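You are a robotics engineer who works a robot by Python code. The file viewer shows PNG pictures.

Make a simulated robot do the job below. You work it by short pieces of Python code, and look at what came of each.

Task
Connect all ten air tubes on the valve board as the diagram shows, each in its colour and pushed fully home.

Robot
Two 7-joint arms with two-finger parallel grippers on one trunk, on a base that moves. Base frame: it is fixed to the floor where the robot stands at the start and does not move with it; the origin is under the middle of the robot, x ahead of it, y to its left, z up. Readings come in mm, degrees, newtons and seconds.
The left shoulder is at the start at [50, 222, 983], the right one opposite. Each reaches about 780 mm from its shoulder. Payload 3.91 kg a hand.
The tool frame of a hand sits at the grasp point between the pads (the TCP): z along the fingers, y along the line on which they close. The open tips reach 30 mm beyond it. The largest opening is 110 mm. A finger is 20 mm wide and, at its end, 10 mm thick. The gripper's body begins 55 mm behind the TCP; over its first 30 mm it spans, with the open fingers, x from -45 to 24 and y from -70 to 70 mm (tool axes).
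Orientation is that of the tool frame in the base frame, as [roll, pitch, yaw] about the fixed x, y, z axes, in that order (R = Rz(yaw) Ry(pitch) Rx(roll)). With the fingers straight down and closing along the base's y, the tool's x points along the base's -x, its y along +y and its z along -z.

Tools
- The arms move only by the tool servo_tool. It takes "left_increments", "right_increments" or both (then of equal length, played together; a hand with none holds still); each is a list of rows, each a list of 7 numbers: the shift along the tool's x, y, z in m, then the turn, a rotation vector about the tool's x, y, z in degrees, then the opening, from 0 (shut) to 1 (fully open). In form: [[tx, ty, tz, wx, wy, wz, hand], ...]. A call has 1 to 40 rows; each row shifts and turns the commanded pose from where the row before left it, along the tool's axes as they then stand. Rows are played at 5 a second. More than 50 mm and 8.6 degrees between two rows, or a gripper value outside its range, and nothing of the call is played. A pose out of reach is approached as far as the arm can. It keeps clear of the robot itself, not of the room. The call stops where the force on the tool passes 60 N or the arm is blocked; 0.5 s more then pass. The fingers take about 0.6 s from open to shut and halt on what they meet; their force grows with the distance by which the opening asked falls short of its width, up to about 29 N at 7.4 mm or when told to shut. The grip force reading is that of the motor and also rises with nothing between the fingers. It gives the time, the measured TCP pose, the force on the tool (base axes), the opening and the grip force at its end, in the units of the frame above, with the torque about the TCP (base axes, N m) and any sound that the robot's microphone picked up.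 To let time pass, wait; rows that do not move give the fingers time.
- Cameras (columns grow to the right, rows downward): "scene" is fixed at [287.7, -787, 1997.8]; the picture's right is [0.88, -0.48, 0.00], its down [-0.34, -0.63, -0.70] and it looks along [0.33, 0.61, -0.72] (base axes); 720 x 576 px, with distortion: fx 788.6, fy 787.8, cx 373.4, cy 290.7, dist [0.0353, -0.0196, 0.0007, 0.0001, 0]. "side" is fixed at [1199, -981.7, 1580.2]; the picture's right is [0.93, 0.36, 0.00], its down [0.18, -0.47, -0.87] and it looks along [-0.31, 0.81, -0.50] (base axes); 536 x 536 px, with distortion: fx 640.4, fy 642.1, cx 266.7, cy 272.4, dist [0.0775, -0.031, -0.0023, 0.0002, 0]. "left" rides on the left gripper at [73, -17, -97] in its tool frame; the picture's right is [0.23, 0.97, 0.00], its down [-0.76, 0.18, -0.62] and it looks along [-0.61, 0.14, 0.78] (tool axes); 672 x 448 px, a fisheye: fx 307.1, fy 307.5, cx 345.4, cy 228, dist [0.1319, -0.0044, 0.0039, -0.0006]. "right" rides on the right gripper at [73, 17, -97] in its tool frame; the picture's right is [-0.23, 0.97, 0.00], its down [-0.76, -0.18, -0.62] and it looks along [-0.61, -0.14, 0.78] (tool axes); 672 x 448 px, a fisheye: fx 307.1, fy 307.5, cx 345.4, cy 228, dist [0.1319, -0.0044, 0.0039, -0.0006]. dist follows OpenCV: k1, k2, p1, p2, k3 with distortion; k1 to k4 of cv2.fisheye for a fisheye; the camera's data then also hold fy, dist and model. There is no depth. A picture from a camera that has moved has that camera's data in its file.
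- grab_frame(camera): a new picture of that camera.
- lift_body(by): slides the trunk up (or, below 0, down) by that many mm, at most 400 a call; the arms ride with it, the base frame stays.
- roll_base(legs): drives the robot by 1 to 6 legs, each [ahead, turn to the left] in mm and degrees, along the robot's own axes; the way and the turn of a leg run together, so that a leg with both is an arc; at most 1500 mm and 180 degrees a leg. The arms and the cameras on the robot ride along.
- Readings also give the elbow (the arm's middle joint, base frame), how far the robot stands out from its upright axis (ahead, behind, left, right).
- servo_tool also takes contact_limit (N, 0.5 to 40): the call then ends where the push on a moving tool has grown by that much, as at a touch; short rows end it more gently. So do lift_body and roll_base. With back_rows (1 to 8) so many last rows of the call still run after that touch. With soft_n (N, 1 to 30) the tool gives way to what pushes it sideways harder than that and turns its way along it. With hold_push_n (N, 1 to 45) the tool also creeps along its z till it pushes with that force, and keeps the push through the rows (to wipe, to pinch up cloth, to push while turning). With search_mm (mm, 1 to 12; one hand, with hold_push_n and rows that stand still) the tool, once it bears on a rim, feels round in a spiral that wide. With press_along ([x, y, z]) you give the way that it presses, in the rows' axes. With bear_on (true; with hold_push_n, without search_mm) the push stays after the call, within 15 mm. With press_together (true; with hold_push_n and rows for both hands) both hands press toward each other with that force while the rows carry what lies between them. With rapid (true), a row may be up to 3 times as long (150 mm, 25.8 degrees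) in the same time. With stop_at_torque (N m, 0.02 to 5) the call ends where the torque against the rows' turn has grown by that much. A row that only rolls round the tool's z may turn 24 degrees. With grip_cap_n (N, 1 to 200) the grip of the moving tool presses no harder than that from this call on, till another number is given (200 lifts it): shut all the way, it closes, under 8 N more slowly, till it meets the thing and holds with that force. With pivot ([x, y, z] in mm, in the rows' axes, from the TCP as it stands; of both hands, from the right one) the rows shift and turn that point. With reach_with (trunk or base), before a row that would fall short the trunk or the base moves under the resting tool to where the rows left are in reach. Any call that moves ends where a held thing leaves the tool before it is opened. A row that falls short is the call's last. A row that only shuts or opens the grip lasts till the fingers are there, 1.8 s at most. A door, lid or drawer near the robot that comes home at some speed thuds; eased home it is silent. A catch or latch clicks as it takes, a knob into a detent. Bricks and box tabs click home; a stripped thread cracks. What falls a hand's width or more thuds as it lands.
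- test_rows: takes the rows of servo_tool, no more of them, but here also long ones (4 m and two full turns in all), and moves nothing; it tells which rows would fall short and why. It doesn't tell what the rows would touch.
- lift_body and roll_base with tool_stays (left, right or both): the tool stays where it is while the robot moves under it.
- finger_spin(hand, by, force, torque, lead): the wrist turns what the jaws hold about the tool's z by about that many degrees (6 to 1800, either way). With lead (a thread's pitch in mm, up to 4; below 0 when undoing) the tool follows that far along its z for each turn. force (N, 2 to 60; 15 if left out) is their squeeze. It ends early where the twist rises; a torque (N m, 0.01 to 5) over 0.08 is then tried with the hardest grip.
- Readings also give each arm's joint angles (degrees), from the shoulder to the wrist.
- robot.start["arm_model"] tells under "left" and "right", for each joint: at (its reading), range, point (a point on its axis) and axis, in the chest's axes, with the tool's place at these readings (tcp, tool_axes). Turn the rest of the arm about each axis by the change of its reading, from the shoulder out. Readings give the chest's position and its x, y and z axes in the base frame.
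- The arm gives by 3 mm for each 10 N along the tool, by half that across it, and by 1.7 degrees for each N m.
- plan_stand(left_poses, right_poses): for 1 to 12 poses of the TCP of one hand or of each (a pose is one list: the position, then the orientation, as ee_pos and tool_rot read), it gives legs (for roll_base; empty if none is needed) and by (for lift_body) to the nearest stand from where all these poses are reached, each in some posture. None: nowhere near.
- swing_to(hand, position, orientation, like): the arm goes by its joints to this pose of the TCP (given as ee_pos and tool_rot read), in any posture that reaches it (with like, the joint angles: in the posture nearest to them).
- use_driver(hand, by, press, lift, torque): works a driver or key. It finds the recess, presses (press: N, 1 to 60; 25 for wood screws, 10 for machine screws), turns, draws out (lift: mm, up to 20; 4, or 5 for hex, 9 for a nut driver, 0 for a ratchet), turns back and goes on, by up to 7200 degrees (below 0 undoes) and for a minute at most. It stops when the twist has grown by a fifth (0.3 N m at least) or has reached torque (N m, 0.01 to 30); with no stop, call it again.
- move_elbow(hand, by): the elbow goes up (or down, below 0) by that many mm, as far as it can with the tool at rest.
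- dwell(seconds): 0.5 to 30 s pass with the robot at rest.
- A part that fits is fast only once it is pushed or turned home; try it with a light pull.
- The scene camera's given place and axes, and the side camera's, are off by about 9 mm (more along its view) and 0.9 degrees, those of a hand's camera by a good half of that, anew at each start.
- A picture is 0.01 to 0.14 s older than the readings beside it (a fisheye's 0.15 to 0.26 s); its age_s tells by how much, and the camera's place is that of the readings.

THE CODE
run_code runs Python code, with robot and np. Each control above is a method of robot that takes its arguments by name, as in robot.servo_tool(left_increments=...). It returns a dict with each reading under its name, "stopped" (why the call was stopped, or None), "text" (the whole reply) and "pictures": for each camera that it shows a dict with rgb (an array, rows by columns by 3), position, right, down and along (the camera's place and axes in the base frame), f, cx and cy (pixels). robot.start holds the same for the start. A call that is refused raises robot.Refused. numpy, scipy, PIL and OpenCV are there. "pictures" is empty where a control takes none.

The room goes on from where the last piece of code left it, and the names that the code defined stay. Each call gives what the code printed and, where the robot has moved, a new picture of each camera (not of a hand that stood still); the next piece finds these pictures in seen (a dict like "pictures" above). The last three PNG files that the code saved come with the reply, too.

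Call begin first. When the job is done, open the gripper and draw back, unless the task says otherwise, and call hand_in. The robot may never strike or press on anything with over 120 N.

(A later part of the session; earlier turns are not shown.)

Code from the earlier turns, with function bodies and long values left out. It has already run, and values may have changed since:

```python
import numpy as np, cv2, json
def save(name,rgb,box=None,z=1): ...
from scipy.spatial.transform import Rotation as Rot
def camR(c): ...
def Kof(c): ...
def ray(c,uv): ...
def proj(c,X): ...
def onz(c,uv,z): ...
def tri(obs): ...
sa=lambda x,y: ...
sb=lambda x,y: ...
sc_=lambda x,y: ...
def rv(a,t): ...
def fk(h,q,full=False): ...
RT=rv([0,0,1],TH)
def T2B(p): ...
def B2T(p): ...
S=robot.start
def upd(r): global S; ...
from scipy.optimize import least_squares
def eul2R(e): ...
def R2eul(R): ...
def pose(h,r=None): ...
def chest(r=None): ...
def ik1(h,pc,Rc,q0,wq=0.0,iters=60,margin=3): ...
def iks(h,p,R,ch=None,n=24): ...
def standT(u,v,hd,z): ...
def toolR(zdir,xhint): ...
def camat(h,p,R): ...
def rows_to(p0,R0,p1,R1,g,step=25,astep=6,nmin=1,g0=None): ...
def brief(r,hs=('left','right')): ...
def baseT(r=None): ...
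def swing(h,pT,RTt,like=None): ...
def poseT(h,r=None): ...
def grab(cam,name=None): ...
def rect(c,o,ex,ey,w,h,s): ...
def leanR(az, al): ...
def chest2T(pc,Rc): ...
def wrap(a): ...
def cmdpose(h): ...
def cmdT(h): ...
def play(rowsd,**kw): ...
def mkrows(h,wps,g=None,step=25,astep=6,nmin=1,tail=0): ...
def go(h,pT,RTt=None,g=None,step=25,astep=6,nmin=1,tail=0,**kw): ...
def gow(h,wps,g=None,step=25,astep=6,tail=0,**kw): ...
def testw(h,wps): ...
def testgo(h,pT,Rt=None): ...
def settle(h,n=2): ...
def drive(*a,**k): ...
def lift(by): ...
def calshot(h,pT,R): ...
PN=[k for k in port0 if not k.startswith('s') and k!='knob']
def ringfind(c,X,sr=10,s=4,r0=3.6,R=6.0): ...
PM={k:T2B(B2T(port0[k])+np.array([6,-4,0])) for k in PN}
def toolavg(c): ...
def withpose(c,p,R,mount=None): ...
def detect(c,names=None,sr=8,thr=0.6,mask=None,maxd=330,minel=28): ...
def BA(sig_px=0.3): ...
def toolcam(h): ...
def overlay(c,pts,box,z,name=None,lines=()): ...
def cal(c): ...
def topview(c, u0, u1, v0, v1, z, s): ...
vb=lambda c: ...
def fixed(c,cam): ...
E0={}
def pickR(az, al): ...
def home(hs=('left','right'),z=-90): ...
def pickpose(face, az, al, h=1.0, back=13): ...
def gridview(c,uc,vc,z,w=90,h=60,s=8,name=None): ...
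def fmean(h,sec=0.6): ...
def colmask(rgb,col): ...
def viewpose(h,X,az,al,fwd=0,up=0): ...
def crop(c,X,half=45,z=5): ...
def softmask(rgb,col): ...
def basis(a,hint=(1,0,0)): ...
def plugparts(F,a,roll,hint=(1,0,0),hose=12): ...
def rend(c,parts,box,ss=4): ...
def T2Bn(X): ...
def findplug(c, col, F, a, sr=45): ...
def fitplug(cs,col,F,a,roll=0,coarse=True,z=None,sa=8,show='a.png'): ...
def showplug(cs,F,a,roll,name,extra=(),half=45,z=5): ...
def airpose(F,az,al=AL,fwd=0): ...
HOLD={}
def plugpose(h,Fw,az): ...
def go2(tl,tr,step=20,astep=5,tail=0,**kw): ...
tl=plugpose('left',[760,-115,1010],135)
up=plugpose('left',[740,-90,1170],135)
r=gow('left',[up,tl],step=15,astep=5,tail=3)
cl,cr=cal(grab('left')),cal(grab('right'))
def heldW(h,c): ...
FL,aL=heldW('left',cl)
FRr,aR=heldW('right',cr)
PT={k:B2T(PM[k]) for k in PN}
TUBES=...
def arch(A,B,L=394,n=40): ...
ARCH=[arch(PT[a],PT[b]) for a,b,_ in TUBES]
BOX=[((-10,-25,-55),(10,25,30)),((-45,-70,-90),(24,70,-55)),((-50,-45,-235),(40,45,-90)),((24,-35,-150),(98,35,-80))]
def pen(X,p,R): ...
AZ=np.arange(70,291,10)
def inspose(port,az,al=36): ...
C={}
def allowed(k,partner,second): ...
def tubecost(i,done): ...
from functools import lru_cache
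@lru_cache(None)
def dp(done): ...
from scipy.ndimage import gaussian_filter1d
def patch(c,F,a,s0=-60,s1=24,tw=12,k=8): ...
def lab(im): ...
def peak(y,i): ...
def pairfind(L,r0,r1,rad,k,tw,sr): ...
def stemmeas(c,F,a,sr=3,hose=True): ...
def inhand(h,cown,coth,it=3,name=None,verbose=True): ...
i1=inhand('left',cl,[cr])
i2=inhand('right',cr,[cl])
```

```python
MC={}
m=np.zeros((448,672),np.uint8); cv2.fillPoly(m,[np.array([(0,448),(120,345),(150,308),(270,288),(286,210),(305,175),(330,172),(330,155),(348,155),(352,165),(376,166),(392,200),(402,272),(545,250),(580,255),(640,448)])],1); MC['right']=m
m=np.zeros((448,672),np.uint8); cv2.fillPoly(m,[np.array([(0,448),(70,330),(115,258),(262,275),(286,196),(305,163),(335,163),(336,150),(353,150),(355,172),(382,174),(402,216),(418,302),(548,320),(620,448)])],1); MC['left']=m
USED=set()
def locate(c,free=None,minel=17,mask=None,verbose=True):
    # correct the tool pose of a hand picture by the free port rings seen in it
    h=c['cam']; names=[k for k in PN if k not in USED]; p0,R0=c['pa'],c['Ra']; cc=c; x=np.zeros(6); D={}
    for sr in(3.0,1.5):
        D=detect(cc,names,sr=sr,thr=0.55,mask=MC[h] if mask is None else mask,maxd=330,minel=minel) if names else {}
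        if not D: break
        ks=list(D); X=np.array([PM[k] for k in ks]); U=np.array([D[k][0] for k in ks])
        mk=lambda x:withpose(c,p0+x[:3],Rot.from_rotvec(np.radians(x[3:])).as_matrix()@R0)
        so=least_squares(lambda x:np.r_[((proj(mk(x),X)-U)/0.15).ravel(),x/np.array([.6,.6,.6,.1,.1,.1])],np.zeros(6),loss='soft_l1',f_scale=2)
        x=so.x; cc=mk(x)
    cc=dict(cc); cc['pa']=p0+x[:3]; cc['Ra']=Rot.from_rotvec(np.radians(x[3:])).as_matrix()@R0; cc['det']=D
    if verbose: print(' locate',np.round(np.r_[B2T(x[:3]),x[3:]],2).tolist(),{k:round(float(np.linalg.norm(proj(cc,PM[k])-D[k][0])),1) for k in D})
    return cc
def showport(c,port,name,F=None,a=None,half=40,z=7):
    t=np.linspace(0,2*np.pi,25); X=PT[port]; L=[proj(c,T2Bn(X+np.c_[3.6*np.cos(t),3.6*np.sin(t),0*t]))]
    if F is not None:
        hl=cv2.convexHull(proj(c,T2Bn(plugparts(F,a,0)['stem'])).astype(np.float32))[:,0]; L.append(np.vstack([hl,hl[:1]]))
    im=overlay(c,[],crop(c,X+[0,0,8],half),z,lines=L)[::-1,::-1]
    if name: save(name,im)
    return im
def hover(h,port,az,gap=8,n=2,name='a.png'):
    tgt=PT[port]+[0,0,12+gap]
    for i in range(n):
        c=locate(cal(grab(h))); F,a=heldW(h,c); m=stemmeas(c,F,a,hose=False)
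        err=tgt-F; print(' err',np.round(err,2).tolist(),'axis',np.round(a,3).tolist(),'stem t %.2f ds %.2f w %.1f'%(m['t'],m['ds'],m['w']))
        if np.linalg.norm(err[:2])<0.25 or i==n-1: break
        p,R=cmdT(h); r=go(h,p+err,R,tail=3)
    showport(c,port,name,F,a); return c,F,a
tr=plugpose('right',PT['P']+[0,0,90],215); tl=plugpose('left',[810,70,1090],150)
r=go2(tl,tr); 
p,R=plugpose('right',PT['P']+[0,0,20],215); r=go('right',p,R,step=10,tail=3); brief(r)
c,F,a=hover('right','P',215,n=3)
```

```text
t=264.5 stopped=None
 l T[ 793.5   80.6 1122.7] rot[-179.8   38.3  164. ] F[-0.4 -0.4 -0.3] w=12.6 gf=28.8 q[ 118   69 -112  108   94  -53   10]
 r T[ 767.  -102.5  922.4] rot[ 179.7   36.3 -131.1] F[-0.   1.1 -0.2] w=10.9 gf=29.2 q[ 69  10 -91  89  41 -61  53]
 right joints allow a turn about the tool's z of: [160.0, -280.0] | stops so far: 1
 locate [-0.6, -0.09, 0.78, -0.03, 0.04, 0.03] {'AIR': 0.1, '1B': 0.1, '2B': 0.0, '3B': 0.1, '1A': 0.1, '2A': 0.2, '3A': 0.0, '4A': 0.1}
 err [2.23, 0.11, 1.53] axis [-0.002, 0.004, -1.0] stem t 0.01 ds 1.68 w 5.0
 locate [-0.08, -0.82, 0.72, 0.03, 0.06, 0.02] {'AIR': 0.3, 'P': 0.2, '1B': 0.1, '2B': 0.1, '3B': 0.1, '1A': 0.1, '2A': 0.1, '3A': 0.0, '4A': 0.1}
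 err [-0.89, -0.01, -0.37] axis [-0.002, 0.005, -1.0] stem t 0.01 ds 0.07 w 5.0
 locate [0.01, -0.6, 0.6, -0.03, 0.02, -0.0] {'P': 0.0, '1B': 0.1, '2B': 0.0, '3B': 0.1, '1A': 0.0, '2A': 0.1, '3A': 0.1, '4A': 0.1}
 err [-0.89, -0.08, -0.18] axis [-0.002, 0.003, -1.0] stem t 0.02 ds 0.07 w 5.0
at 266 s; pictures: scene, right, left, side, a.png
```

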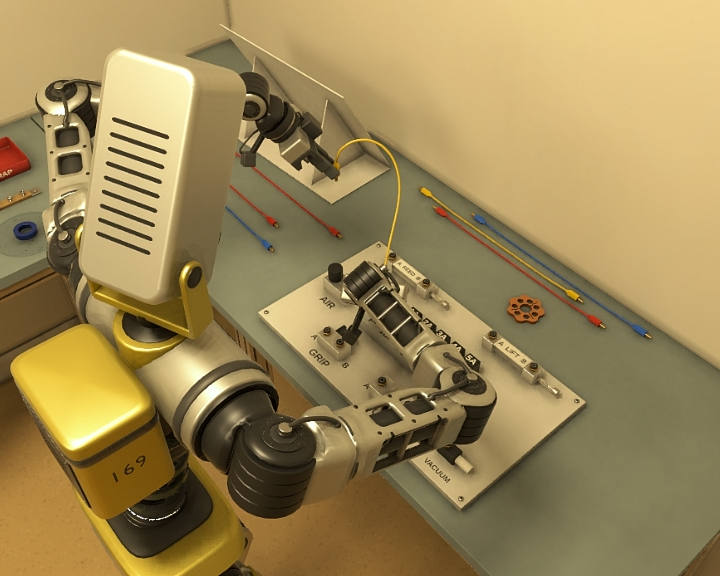

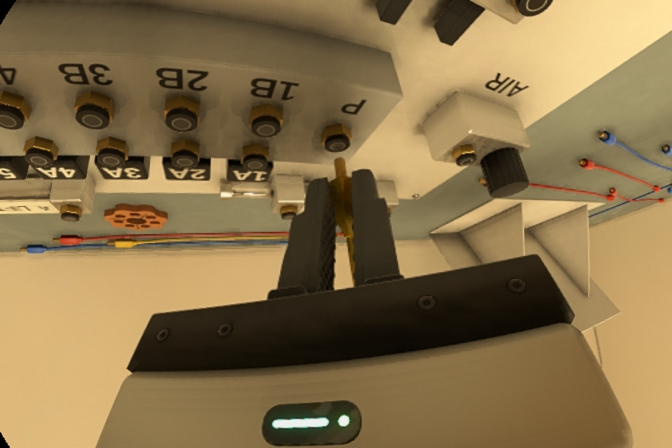

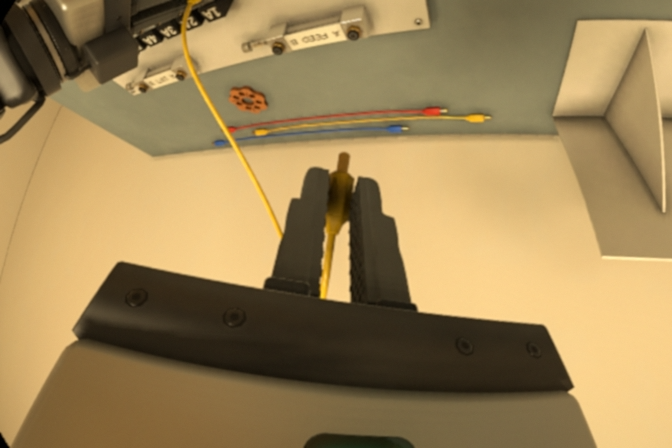

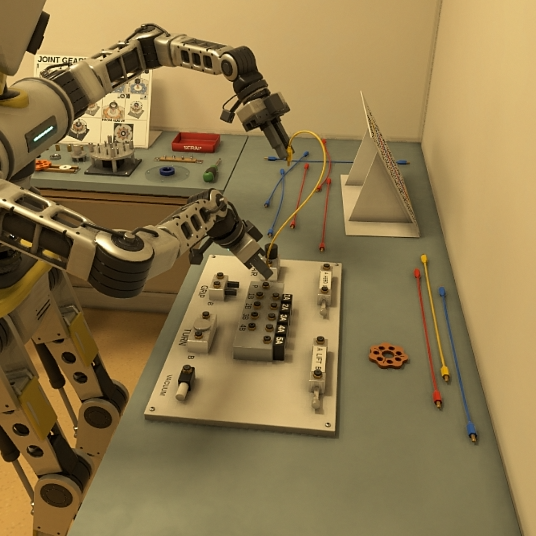

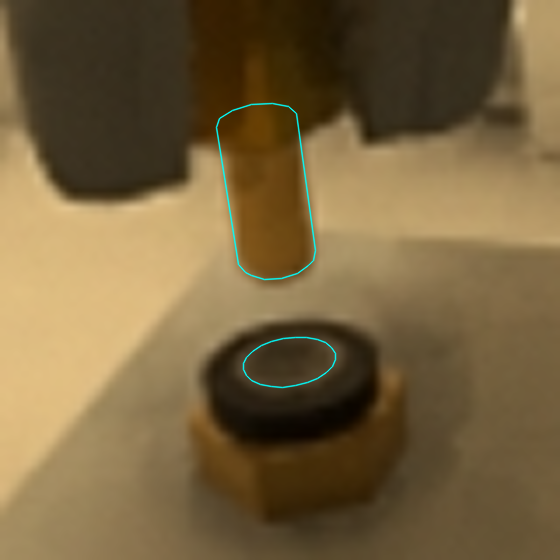

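```python
p,R=cmdT('right'); r=go('right',p+[-0.4,0,-6],R,step=3,tail=2)
c,F,a=hover('right','P',215,gap=2,n=2)
def step(h,dz,log=True):
    p,R=cmdT(h); r=go(h,p+[0,0,-dz],R,step=1.5,tail=3)
    Fm=B2T(r.get(h+'_mean force',r[h+'_contact_force'])); pp,RR=poseT(h); Fw=pp+RR@HOLD[h]['F']
    ex=[l for l in r['text'].split('\n') if 'sound' in l or 'click' in l or 'heard' in l]
    pc,Rc=cmdT(h)
    if log: print('cmd %.1f'%((pc+Rc@HOLD[h]['F'])[2]),Fw,Fm,ex,r['stopped'])
    return Fm,Fw,r
for i in range(8):
    Fm,Fw,r=step('right',1.5)
    if Fm[2]>6: break
c=locate(cal(grab('right'))); F,a=heldW('right',c); print(F-PT['P']); showport(c,'P','b.png',F,a);
```

```text
locate [0.82, -0.23, 0.15, 0.05, -0.01, 0.05] {'AIR': 0.3, '1B': 0.0, '2B': 0.1, '3B': 0.1, '1A': 0.1, '2A': 0.2, '3A': 0.0, '4A': 0.1, 'GRIPA': 0.1}
 err [0.87, 0.33, 0.28] axis [-0.001, 0.003, -1.0] stem t -0.03 ds 1.53 w 5.1
 locate [-0.16, -0.88, -0.42, 0.05, -0.03, -0.03] {'AIR': 0.3, '1B': 0.0, '2B': 0.0, '3B': 0.1, '1A': 0.1, '2A': 0.2, '3A': 0.0, '4A': 0.1, 'GRIPA': 0.2}
 err [0.38, -0.14, 0.63] axis [-0.001, 0.004, -1.0] stem t -0.03 ds 0.93 w 5.1
cmd 887.8 [780.9 -90.6 886.8] [ 0.1 -0.1 -0.2] [] None
cmd 886.3 [779.8 -90.9 884.2] [ 0.5 -0.7  0.9] [] None
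cmd 884.8 [781.2 -91.6 882.8] [ 0.  -0.4  1.4] [] None
cmd 883.3 [780.5 -91.2 883. ] [-0.1 -0.2  2.7] [] None
cmd 881.8 [780.8 -91.4 882. ] [-0.2 -0.5  4.3] [] None
cmd 880.3 [782.5 -91.6 880.1] [ 0.1 -0.5  3.5] [] None
cmd 878.8 [782.5 -91.5 879.7] [-0.5 -0.5  5.1] [] None
cmd 877.3 [781.1 -90.8 879.5] [-1.9 -2.4  7.3] [] None
 locate [-0.5, -0.69, -0.68, 0.02, -0.02, 0.16] {'AIR': 0.3, '1B': 0.1, '2B': 0.1, '3B': 0.1, '2A': 0.1, '3A': 0.1, '4A': 0.1, 'GRIPA': 0.1}
[-0.3 -0.2  5.1]
at 276 s; pictures: scene, right, side, a.png, b.png
```

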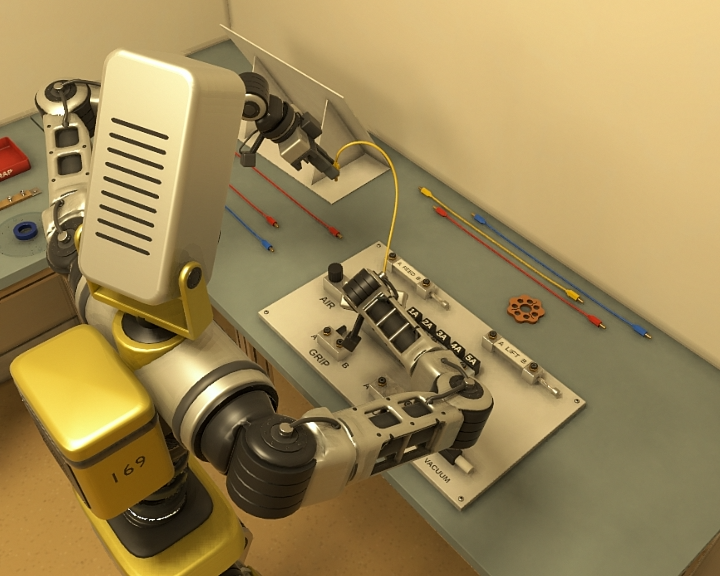

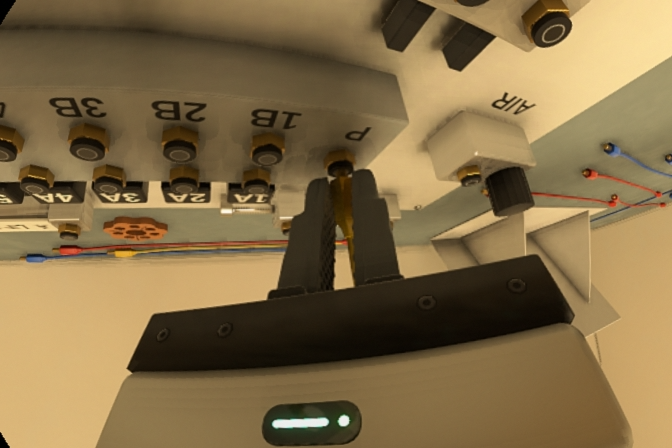

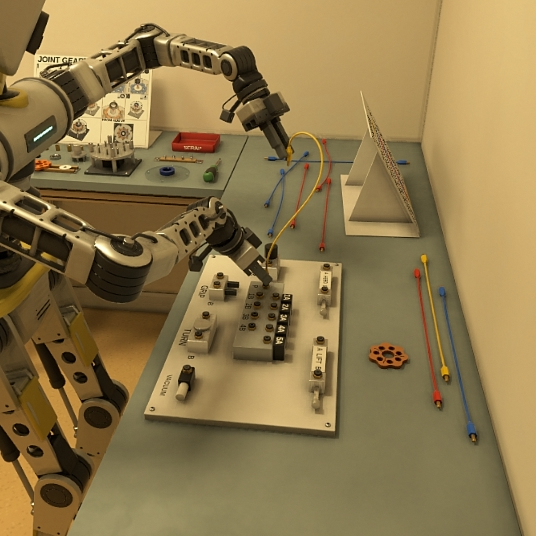

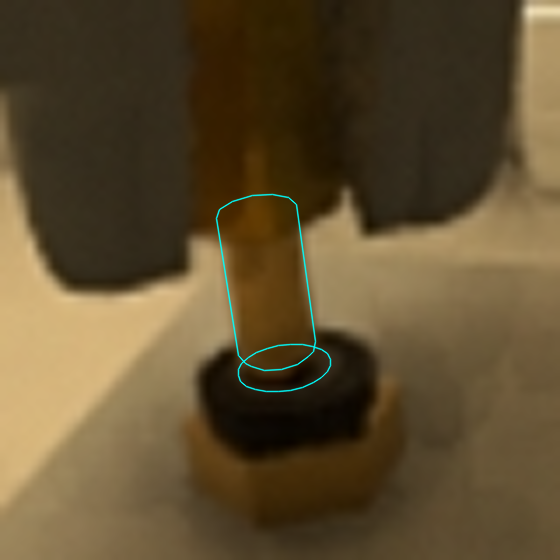

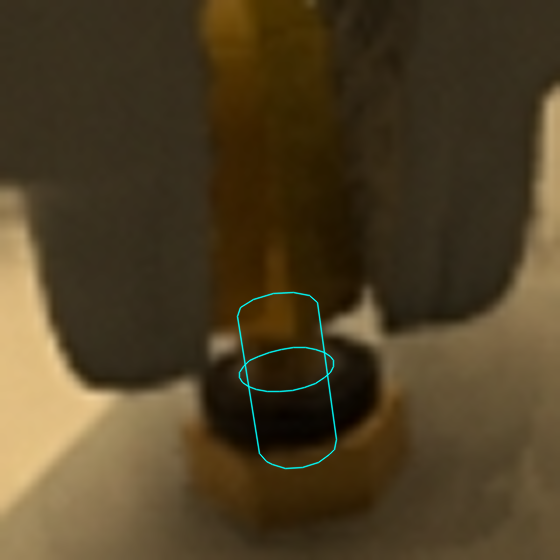

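```python
for i in range(10):
    Fm,Fw,r=step('right',1.2)
    ex=[l for l in r['text'].split('\n') if not l.startswith(('time','left_','right_','trunk','robot x','stands','chest','right joints','stops so'))]
    if ex: print(ex)
    if Fm[2]>22: break
c=locate(cal(grab('right'))); F,a=heldW('right',c); print(F-PT['P']); showport(c,'P','b.png',F,a);
```

```text
cmd 876.1 [781.1 -90.8 879.3] [-2.1 -2.6  7.7] [] None
cmd 874.9 [782.  -91.3 878.7] [-2.8 -2.9  9. ] [] None
cmd 873.7 [782.  -91.4 878.3] [-3.  -3.5 10.3] [] None
cmd 872.5 [780.8 -91.  877.2] [-3.1 -3.7 12.1] [] None
cmd 871.3 [780.7 -91.9 874.4] [-2.7 -3.   8.9] [] None
cmd 870.1 [781.4 -91.8 873.3] [-2.9 -3.1  8.6] ['heard: snap'] None
['heard: snap']
cmd 868.9 [781.4 -91.8 873.3] [-3.1 -4.  11.4] [] None
cmd 867.7 [781.4 -91.9 873.2] [-3.6 -4.2 14. ] [] None
cmd 866.5 [781.4 -91.7 873.3] [-3.6 -5.3 16.1] [] None
cmd 865.3 [781.3 -91.7 873.1] [-4.  -5.9 17.9] [] None
 locate [-0.44, 0.02, 0.36, -0.05, -0.03, -0.02] {'1B': 0.0, '2B': 0.1, '3B': 0.1, '2A': 0.2, '3A': 0.0, '4A': 0.1, 'GRIPA': 0.0}
[-0.4 -0.1 -0.2]
at 285 s; pictures: scene, right, side, b.png
```

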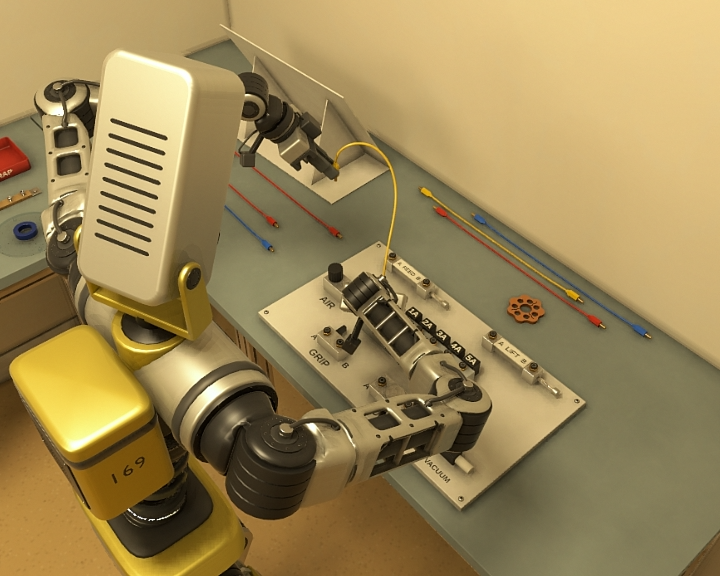

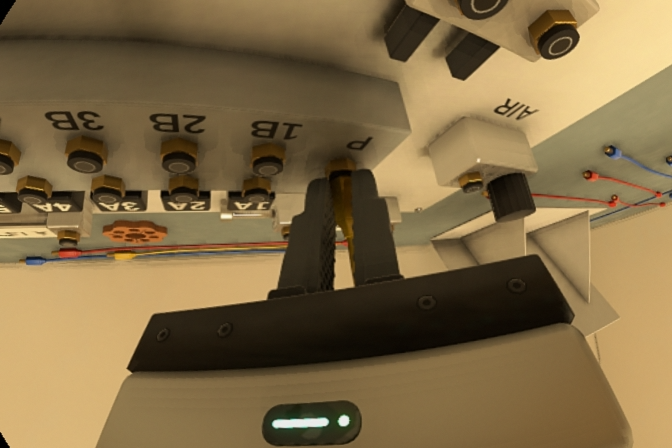

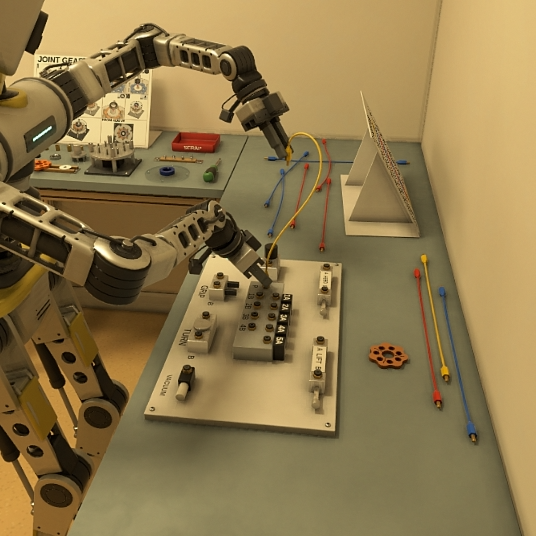

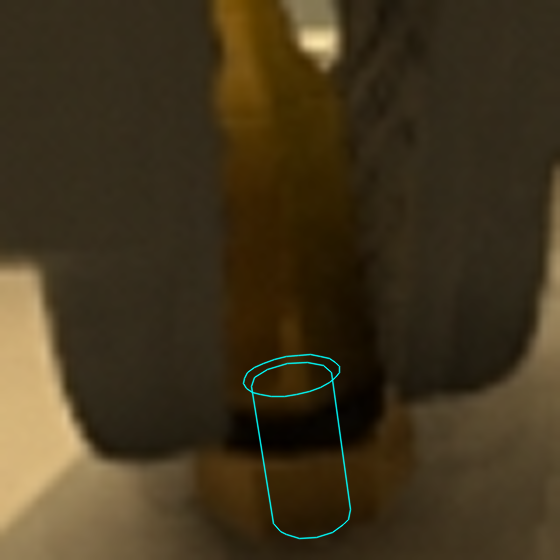

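```python
def tug(h,port,fmax=4):
    p,R=cmdT(h); Fc=p+R@HOLD[h]['F']; p0=p+[0,0,PT[port][2]-Fc[2]]
    go(h,p0,R,step=2,tail=2); Fm=None
    for i in range(4):
        Fm,Fw,r=step(h,-1.2,log=False)
        if Fm[2]<-fmax: break
    print(' tug',Fm,'face-port',Fw-PT[port])
    go(h,p0+[0,0,-1.0],R,step=2,tail=2); return Fm
def release(h,port,back=70,g=0.22):
    p,R=cmdT(h); go(h,p,R,g=g,tail=4); USED.add(port)
    r=gow(h,[(p-R[:,2]*20+[0,0,3],R),(p-R[:,2]*back+[0,0,10],R)],step=8,tail=2,contact_limit=6); brief(r,[h])
    return cal(grab(h))
tug('right','P'); c=release('right','P')
showport(c,'P','a.png',half=45,z=6);
```

```text
tug [-2.1 -1.3 -4.2] face-port [-0.4 -0.1 -0.7]
t=295.7 stopped=None
 r T[ 735.9 -125.4  968.3] rot[ 179.8   36.2 -131.1] F[0.4 0.  0. ] w=23.7 gf=0.0 q[ 71  16 -87 103  43 -70  56]
 right joints allow a turn about the tool's z of: [160.0, -290.0] | stops so far: 1
at 296 s; pictures: scene, right, side, a.png
```

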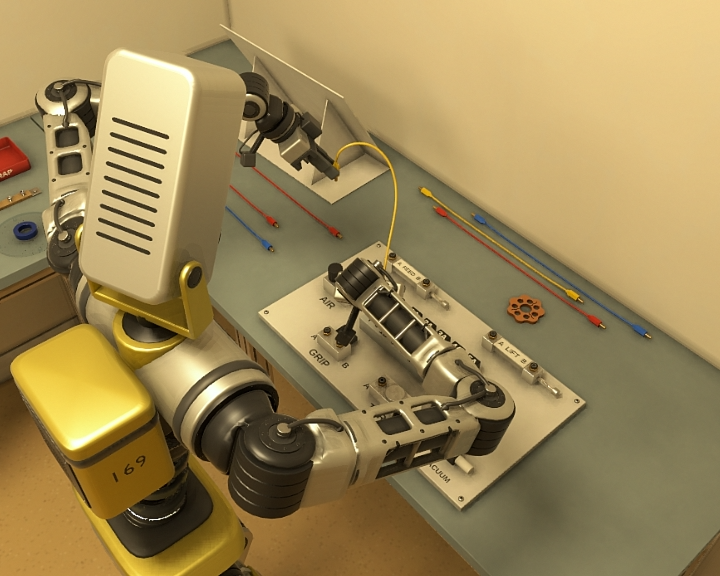

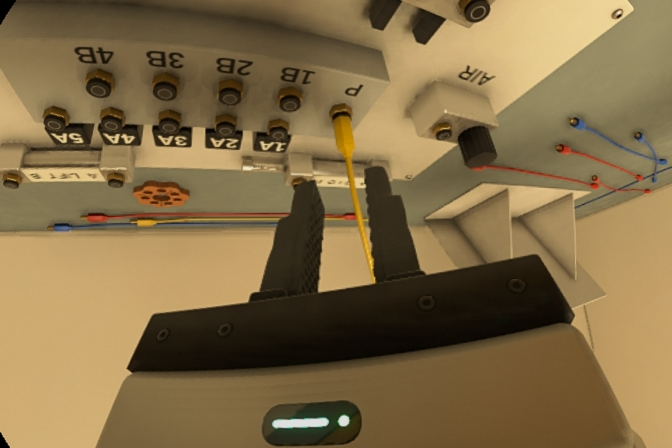

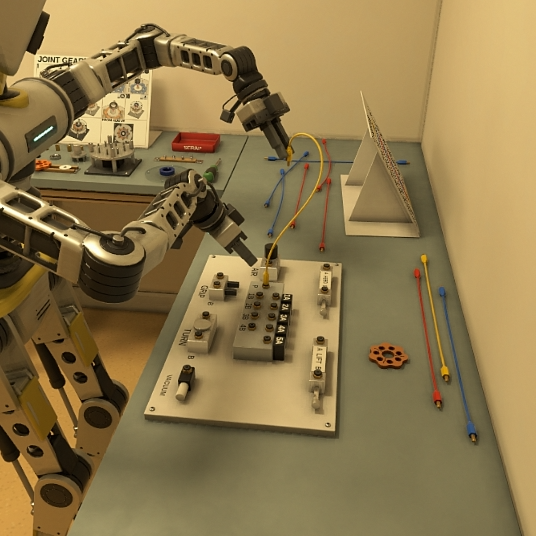

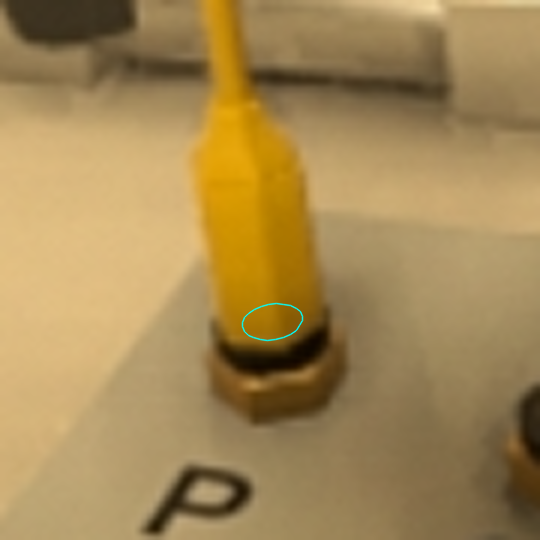

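```python
r=go('right',[680,-330,1060],leanR(200,35),g=0.4)
p1,R=plugpose('left',PT['AIR']+[-10,0,90],175); p2,R=plugpose('left',PT['AIR']+[0,0,20],175)
r=gow('left',[(p1,R)],step=15); r=go('left',p2,R,step=8,tail=3,contact_limit=5); brief(r,['left'])
c,F,a=hover('left','AIR',175,gap=8,n=2)
```

```text
t=304.6 stopped=None
 l T[757.7   4.2 928.2] rot[-179.8   38.4 -171.2] F[-0.4 -0.2 -0.2] w=12.5 gf=29.3 q[  92   52 -120  119   33  -55   88]
 left joints allow a turn about the tool's z of: [280.0, -170.0] | stops so far: 1
 locate [0.0, 0.0, 0.0, 0.0, 0.0, 0.0] {}
 err [-0.15, -0.26, 0.78] axis [-0.001, -0.003, -1.0] stem t 0.10 ds 0.22 w 4.9
 locate [0.0, 0.0, 0.0, 0.0, 0.0, 0.0] {}
 err [-0.28, -0.4, 0.67] axis [-0.001, -0.003, -1.0] stem t 0.12 ds 0.23 w 4.8
at 306 s; pictures: scene, right, left, side, a.png
```

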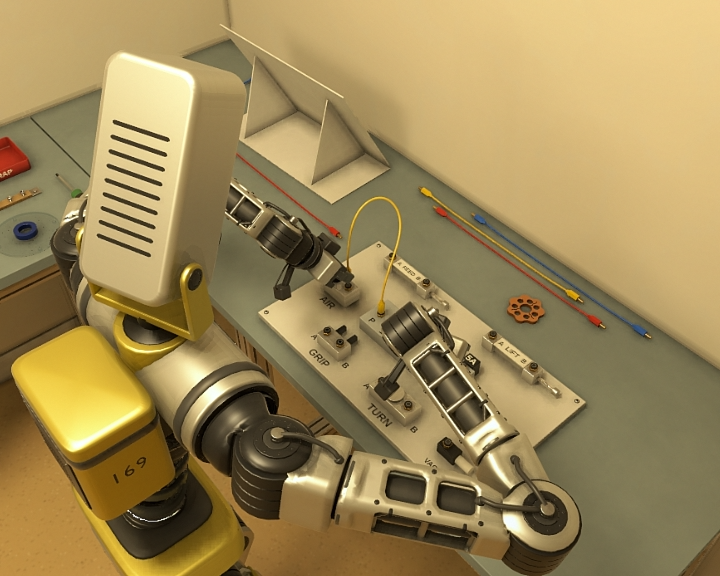

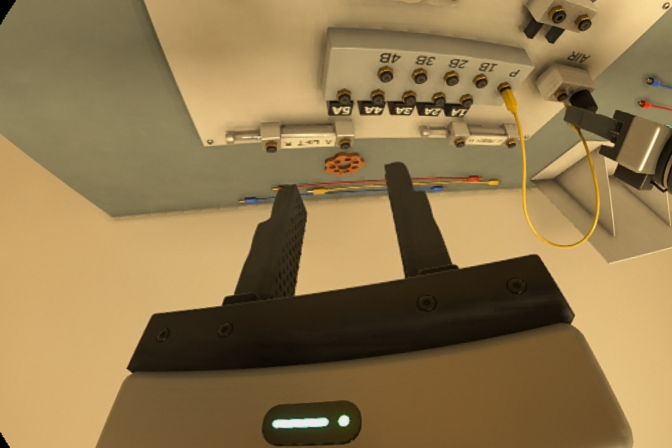

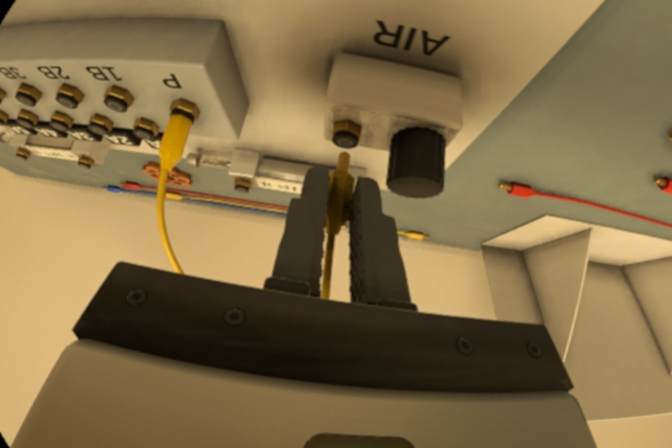

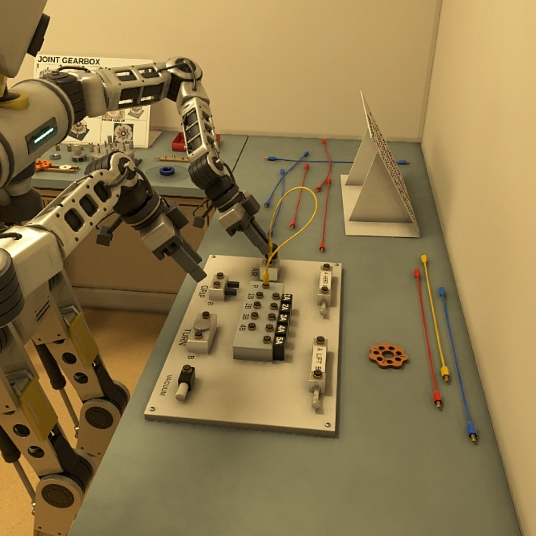

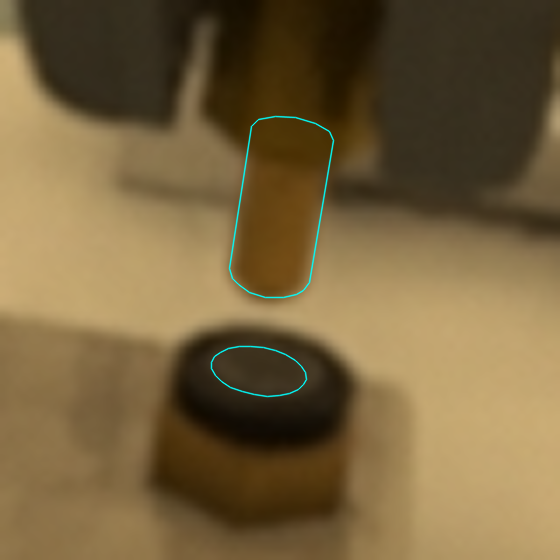

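```python
def push(h,port,az,gap0=None,fend=15,fmax=24,comp=0.3,verbose=True):
    d=np.array([np.cos(np.radians(az)),np.sin(np.radians(az)),0])
    p,R=cmdT(h); pp,RR=poseT(h); hgt=(p+R@HOLD[h]['F'])[2]-PT[port][2]
    if hgt>14.5: p=p-[0,0,hgt-14]; go(h,p,R,step=3,tail=1)
    snap=False; log=[]; Fz=0
    for i in range(26):
        dz=1.6; p=p-[0,0,dz]
        r=go(h,p+d*comp*max(Fz-2,0)*0.4,R,step=2,tail=3)
        Fm=B2T(r.get(h+'_mean force',r[h+'_contact_force'])); pp,RR=poseT(h); e=pp+RR@HOLD[h]['F']-PT[port]; Fz=Fm[2]
        hs=[l[7:] for l in r['text'].split('\n') if l.startswith('heard')]
        log.append('%.1f:%.0f%s'%(e[2],Fz,'*'+hs[0] if hs else ''))
        if any('snap' in s_ for s_ in hs): snap=True
        if r['stopped']: log.append(str(r['stopped'])); break
        if not snap and e[2]>9.0 and Fz>6: log.append('RIM'); break
        if snap and Fz>fend: break
        if Fz>fmax: log.append('MAX'); break
    print(' push',port,' '.join(log),'| F',Fm,'e',e,'w',r[h+'_gripper_width'])
    return snap
ok=push('left','AIR',175)
c=cal(grab('left')); F,a=heldW('left',c); showport(c,'AIR','a.png',F,a);
```

```text
push AIR 12.8:0 10.5:1 10.1:2 8.7:4 7.2:3 5.8:5 5.8:7 5.7:8 4.0:10 2.0:10 -0.7:10*snap -0.7:12 -0.7:15 -0.8:17 | F [ 0.3 -0.3 17.2] e [-0.4 -0.4 -0.8] w 12.5
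at 319 s; pictures: scene, left, side, a.png
```

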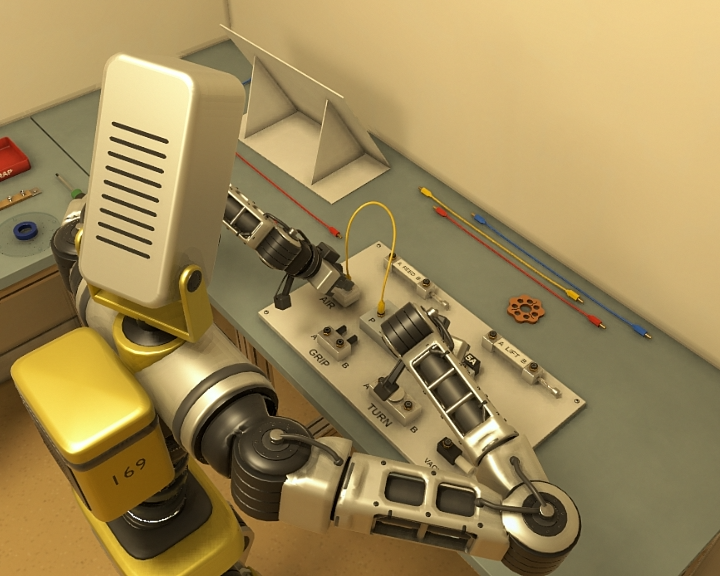

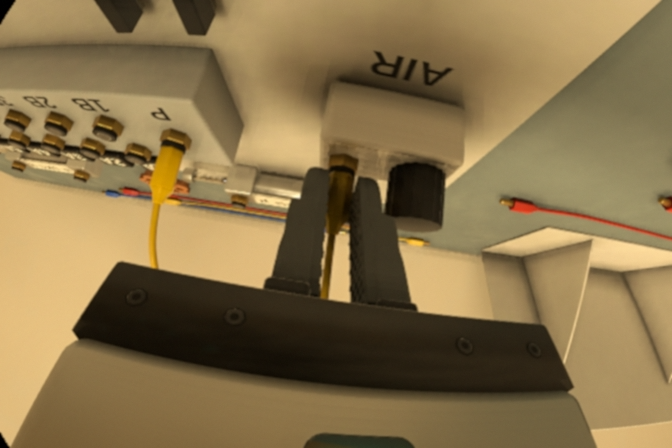

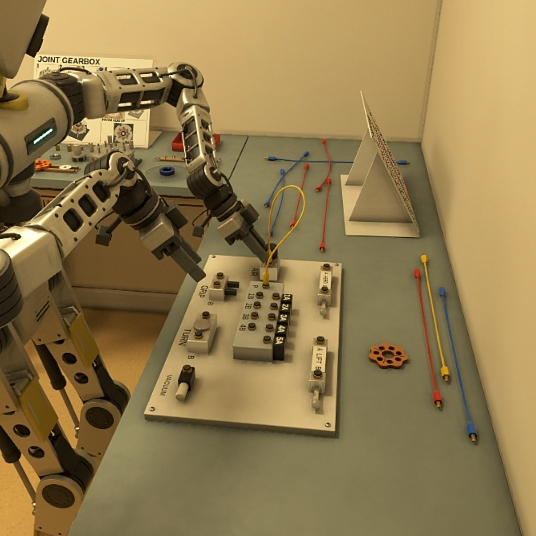

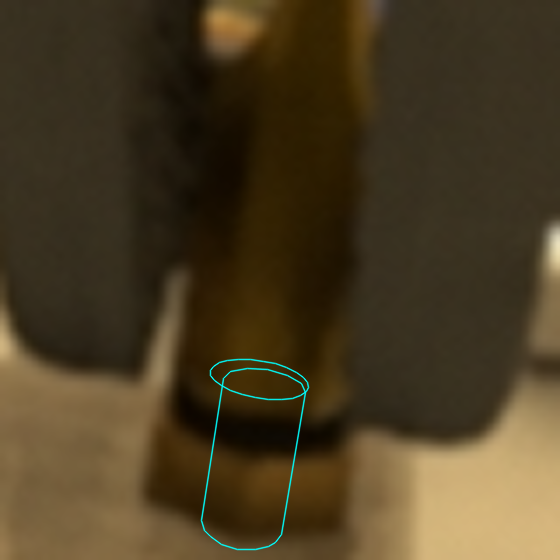

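```python
tug('left','AIR'); c=release('left','AIR',g=0.17,back=90)
showport(c,'AIR','a.png',half=45,z=6);
r=home(); brief(r)
```

```text
tug [ 5.5 -3.6 -4.2] face-port [-0.4 -0.5 -0.7]
t=331.2 stopped=None
 l T[698.5   9.3 986.1] rot[ 179.8   38.4 -171. ] F[ 0.2  0.5 -0.2] w=18.2 gf=0.0 q[ 101   60 -119  136   39  -65   87]
 left joints allow a turn about the tool's z of: [270.0, -100.0] | stops so far: 1
t=332.6 stopped=None
 l T[ 723.    37.  1111.4] rot[-179.7   34.8 -166.8] F[ 0.4  0.7 -0.3] w=18.2 gf=0.1 q[ 119   64 -109  130   72  -73   69]
 r T[ 716.4 -426.  1110.9] rot[ 179.6   34.8 -166.9] F[-0.8  0.8  0.4] w=44.2 gf=0.1 q[ 86  64 -72 130  66 -87  63]
 left joints allow a turn about the tool's z of: [240.0, -100.0] | right joints allow a turn about the tool's z of: [110.0, -240.0] | stops so far: 1
at 333 s; pictures: scene, right, left, side, a.png
```

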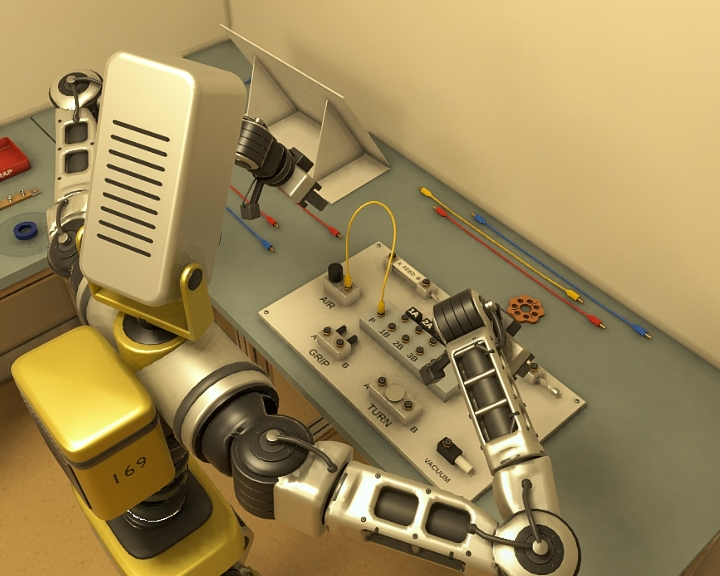

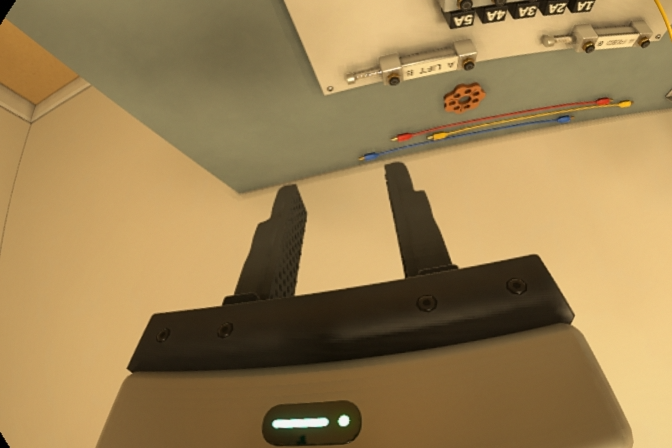

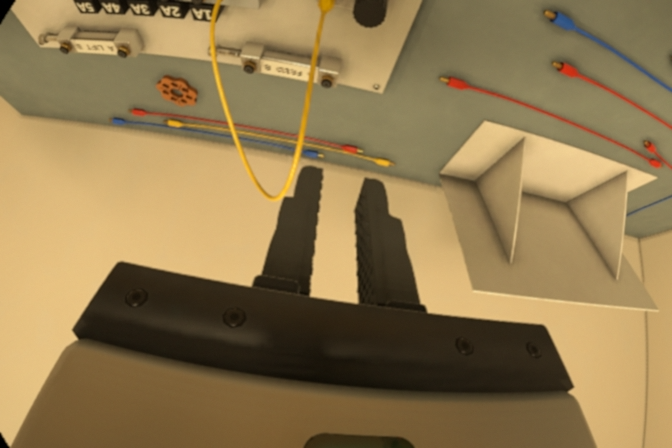

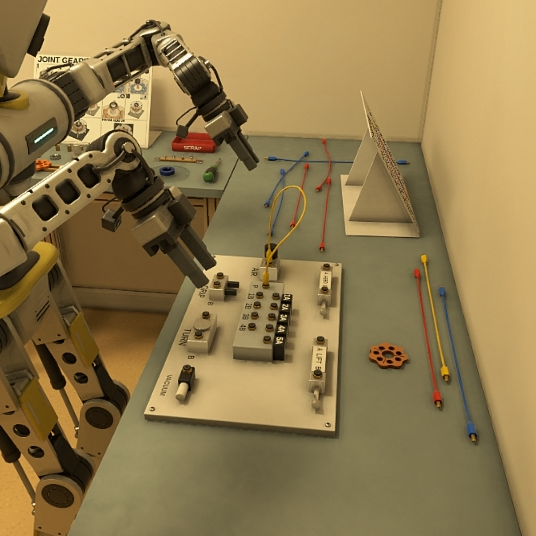

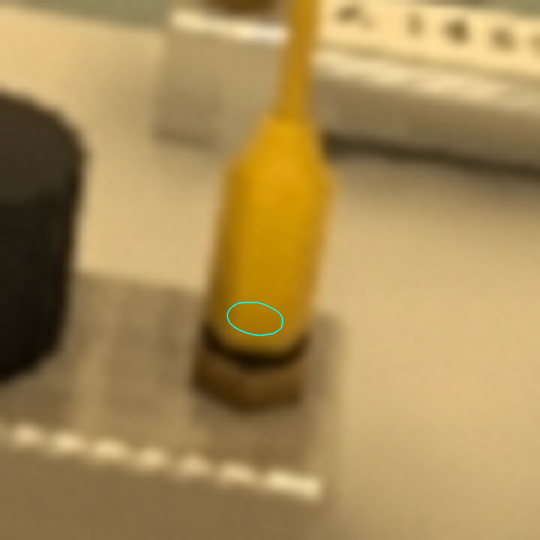

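```python
NEU={}
_push=push
def push(h,port,az,**k):
    NEU[h]=cmdT(h); return _push(h,port,az,**k)
def tug(h,port,fmax=4):
    p,R=NEU[h]; Fc=p+R@HOLD[h]['F']; p0=p+[0,0,PT[port][2]-Fc[2]]
    go(h,p0,R,step=2,tail=2); Fm=None
    for i in range(5):
        Fm,Fw,r=step(h,-1.2,log=False)
        if Fm[2]<-fmax: break
    print(' tug',Fm,'face-port',Fw-PT[port])
    go(h,p0+[0,0,-0.5],R,step=2,tail=2); return Fm[2]<-3 and abs((Fw-PT[port])[2])<2.5
for st in[(300,-260,-75,1100),(335,-260,-75,1100),(335,-300,-65,1080),(350,-280,-75,1060)]:
    ch=standT(*st); out=[]
    for k,az,al in(('r4',-90,38),('r4',-75,38),('y2',-65,42),('b4',-50,45)):
        p,R=pickpose(E0[k][:2]+[0,-12],az,al)
        so=iks('left',T2B(p),RT@R,ch,n=8); out.append((k,az,round(so[0][0]) if so else None))
    print(st,out)
r=home(z=20)
r=drive(340,-280,-75); brief(r)
```

```text
(300, -260, -75, 1100) [('r4', -90, None), ('r4', -75, 40), ('y2', -65, 32), ('b4', -50, 48)]
(335, -260, -75, 1100) [('r4', -90, 32), ('r4', -75, 44), ('y2', -65, 36), ('b4', -50, 50)]
(335, -300, -65, 1080) [('r4', -90, 31), ('r4', -75, 19), ('y2', -65, 45), ('b4', -50, 59)]
(350, -280, -75, 1060) [('r4', -90, 26), ('r4', -75, 35), ('y2', -65, 34), ('b4', -50, 25)]
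drive [[0.0, -55.0], [109.0, 0.0], [0.0, -19.0]] -> [ 341.7 -276.1  -75.4] None
t=338.6 stopped=None
 l T[ 676.2 -646.7 1225.1] rot[-179.9   34.7  118.6] F[-0.3  0.2  0. ] w=18.2 gf=0.1 q[ 129   60 -100  120   89  -84   60]
 r T[ 228.6 -761.1 1224.5] rot[179.7  34.9 118.3] F[-0.1  0.8  0.3] w=44.2 gf=0.0 q[  98   57  -63  120   80 -100   59]
 stops so far: 1
at 339 s; pictures: scene, right, left, side
```

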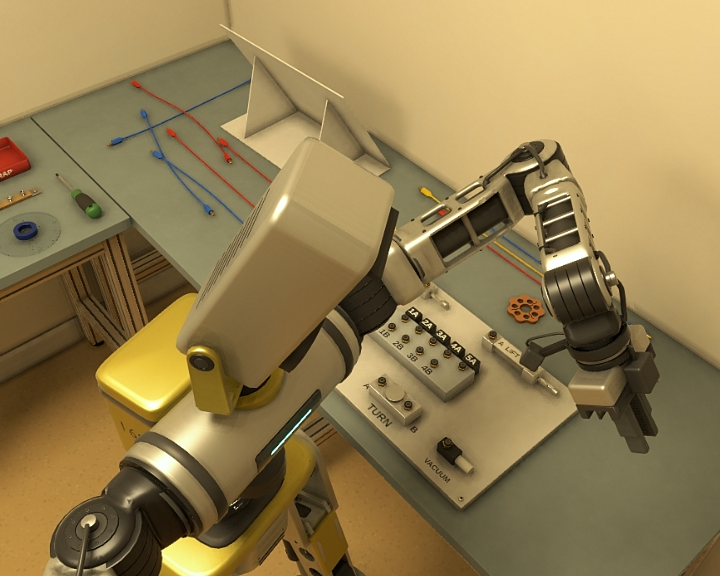

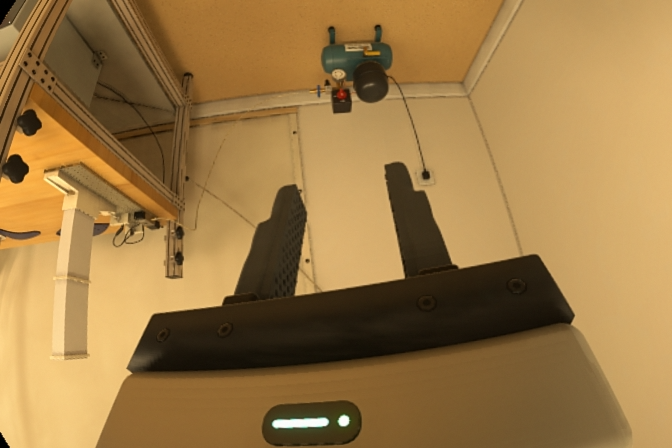

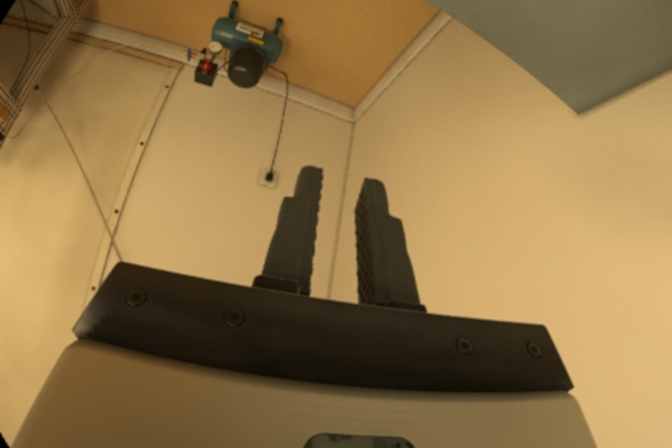

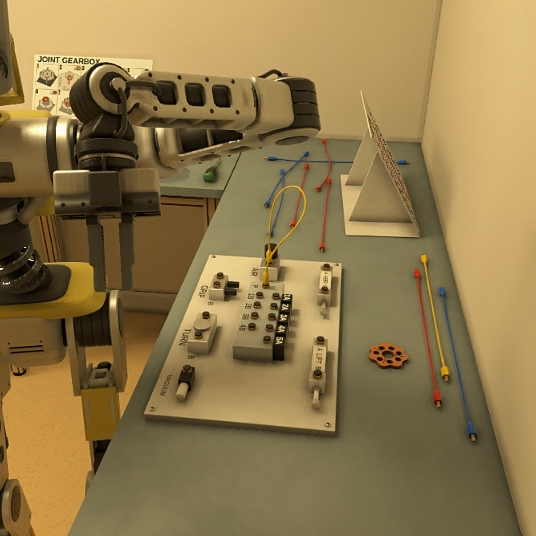

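```python
p,R=pickpose(E0['r4'][:2]+[0,-12],-85,40,h=1)
ch=standT(*baseT(),1100)
for m,q,el in iks('left',T2B(p),RT@R,ch,n=24)[:8]: print(round(m),q,B2T(el))
pre=np.array([1020,-400,1080.])
print('pre'); 
for m,q,el in iks('left',T2B(pre),RT@R,n=24)[:10]: print(round(m),q,B2T(el))
print(S['left_joint angles'],S['chest position'])
```

```text
46 [   1.4   98.9  -74.8   47.9   37.7   63.7 -117.1] [ 857.8 -198.1 1127.4]
37 [-27.8  60.4  58.7  47.9 -78.4  77.8 -78.4] [ 814.4 -150.2  978. ]
34 [-32.4  61.7  56.9  48.  -72.5  75.2 -79.1] [ 815.7 -143.8  987.3]
32 [  66.3  100.  -115.4   47.9    8.9   59.5 -106.1] [ 847.2 -160.3 1105.9]
30 [  69.3  100.3 -117.    47.9    7.2   59.4 -105.4] [ 846.5 -158.5 1104.2]
30 [-15.8  57.   64.8  47.9 -94.8  85.1 -78. ] [ 812.2 -172.3  956.1]
28 [-12.9  56.3  66.4  47.9 -98.7  86.9 -78.2] [ 812.1 -178.5  951.9]
25 [  78.9  101.3 -121.7   47.9    1.3   59.2 -103. ] [ 844.1 -152.7 1097.8]
pre
25 [144.6  40.  105.7  91.3 -98.5 -76.7  45. ] [ 801.5 -343.4 1384.2]
25 [ 91.6 122.1 -92.2  91.3 -52.8  53.7 -53.6] [ 788.1  -67.2 1206.7]
24 [ 65.  122.6 -84.   91.3 -29.1  44.  -68.3] [ 789.9  -79.1 1274.2]
24 [ 63.9 122.7 -83.7  91.3 -28.1  43.7 -69. ] [ 790.1  -80.1 1276.7]
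24 [ 55.9 123.3 -81.4  91.3 -19.2  41.9 -75.1] [ 790.8  -88.8 1296.2]
23 [-43.1  54.   75.7  91.3 -82.6  77.8 -42.9] [ 787.  -104.8 1091.6]
18 [ 120.    35.4  100.4   91.3  101.3   97.3 -134.4] [ 802.7 -418.3 1323.9]
15 [   1.5  131.7  -72.    91.3   47.8   51.  -121.6] [ 797.2 -212.3 1395.4]
14 [  -2.4  132.6  -71.9   91.3   52.    53.2 -123.9] [ 797.7 -225.5 1398.4]
14 [  -6.5  133.5  -71.8   91.3 -124.   -55.6   53.9] [ 798.2 -239.3 1400.6]
[129.1, 59.5, -99.5, 119.6, 89.1, -83.8, 59.9] [399.0, -186.7, 1211.6]
at 339 s; pictures: none, as the robot has not moved
```

```python
def nearest(h,pT,Rt,like,ch=None):
    so=iks(h,T2B(pT),RT@Rt,ch,n=30); so=[s_ for s_ in so if s_[0]>8]
    return min(so,key=lambda s_:np.abs(s_[1]-np.array(like)).sum())
mid=np.array([900,-520,1180.]); m,q,el=nearest('left',mid,R,[56,123,-81,91,-19,42,-75]); print(q,B2T(el))
r=swing('left',mid,R,like=q); brief(r,['left'])
r=lift(-100); 
p,R=pickpose(E0['r4'][:2]+[0,-12],-85,40,h=45)
print(testw('left',[(p+[-60,0,120],R),(p,R)]))
r=gow('left',[(p+[-60,0,120],R),(p,R)],g=0.35,tail=3,step=15,contact_limit=8); brief(r,['left']); print(B2T(r['left_elbow']))
def look(h,col,F,az,name='a.png'):
    c=cal(grab(h)); a=np.array([np.cos(np.radians(az)),np.sin(np.radians(az)),0])
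    F,a,roll,cost=fitplug([c],col,np.r_[F[:2],826.06],a,roll=0,z=826.06,show=None,sa=30)
    az=np.degrees(np.arctan2(a[1],a[0])); showplug([c],F,a,roll,name,half=45,z=4) if name else None
    print(' face',F,'az %.1f cost %.0f'%(az,cost)); return F,az
F,az=look('left','red',E0['r4']+[0,-12,0],-90)
```

```text
[ 55.5 120.6 -52.  115.4 -60.8  40.1 -14.3] [ 798.4 -100.3 1299.7]
t=342.4 stopped=None
 l T[ 900.1 -518.8 1180.4] rot[-179.9  -50.   -71.3] F[-0.5  0.3  0.3] w=18.2 gf=0.0 q[ 54 121 -52 115 -59  40 -16]
 stops so far: 1
every row is in reach
t=360.2 stopped=None
 l T[1111.8 -337.4  892.7] rot[-179.7  -49.8  -71.2] F[-0.2 -0.5 -0.3] w=38.4 gf=0.1 q[  97  108 -117   52  -26   61  -89]
 left joints allow a turn about the tool's z of: [90.0, -280.0] | stops so far: 1
[ 830.7 -123.6 1099.3]
 face [1116.6 -365.1  826. ] az -90.4 cost 41
at 360 s; pictures: scene, right, left, side, a.png
```

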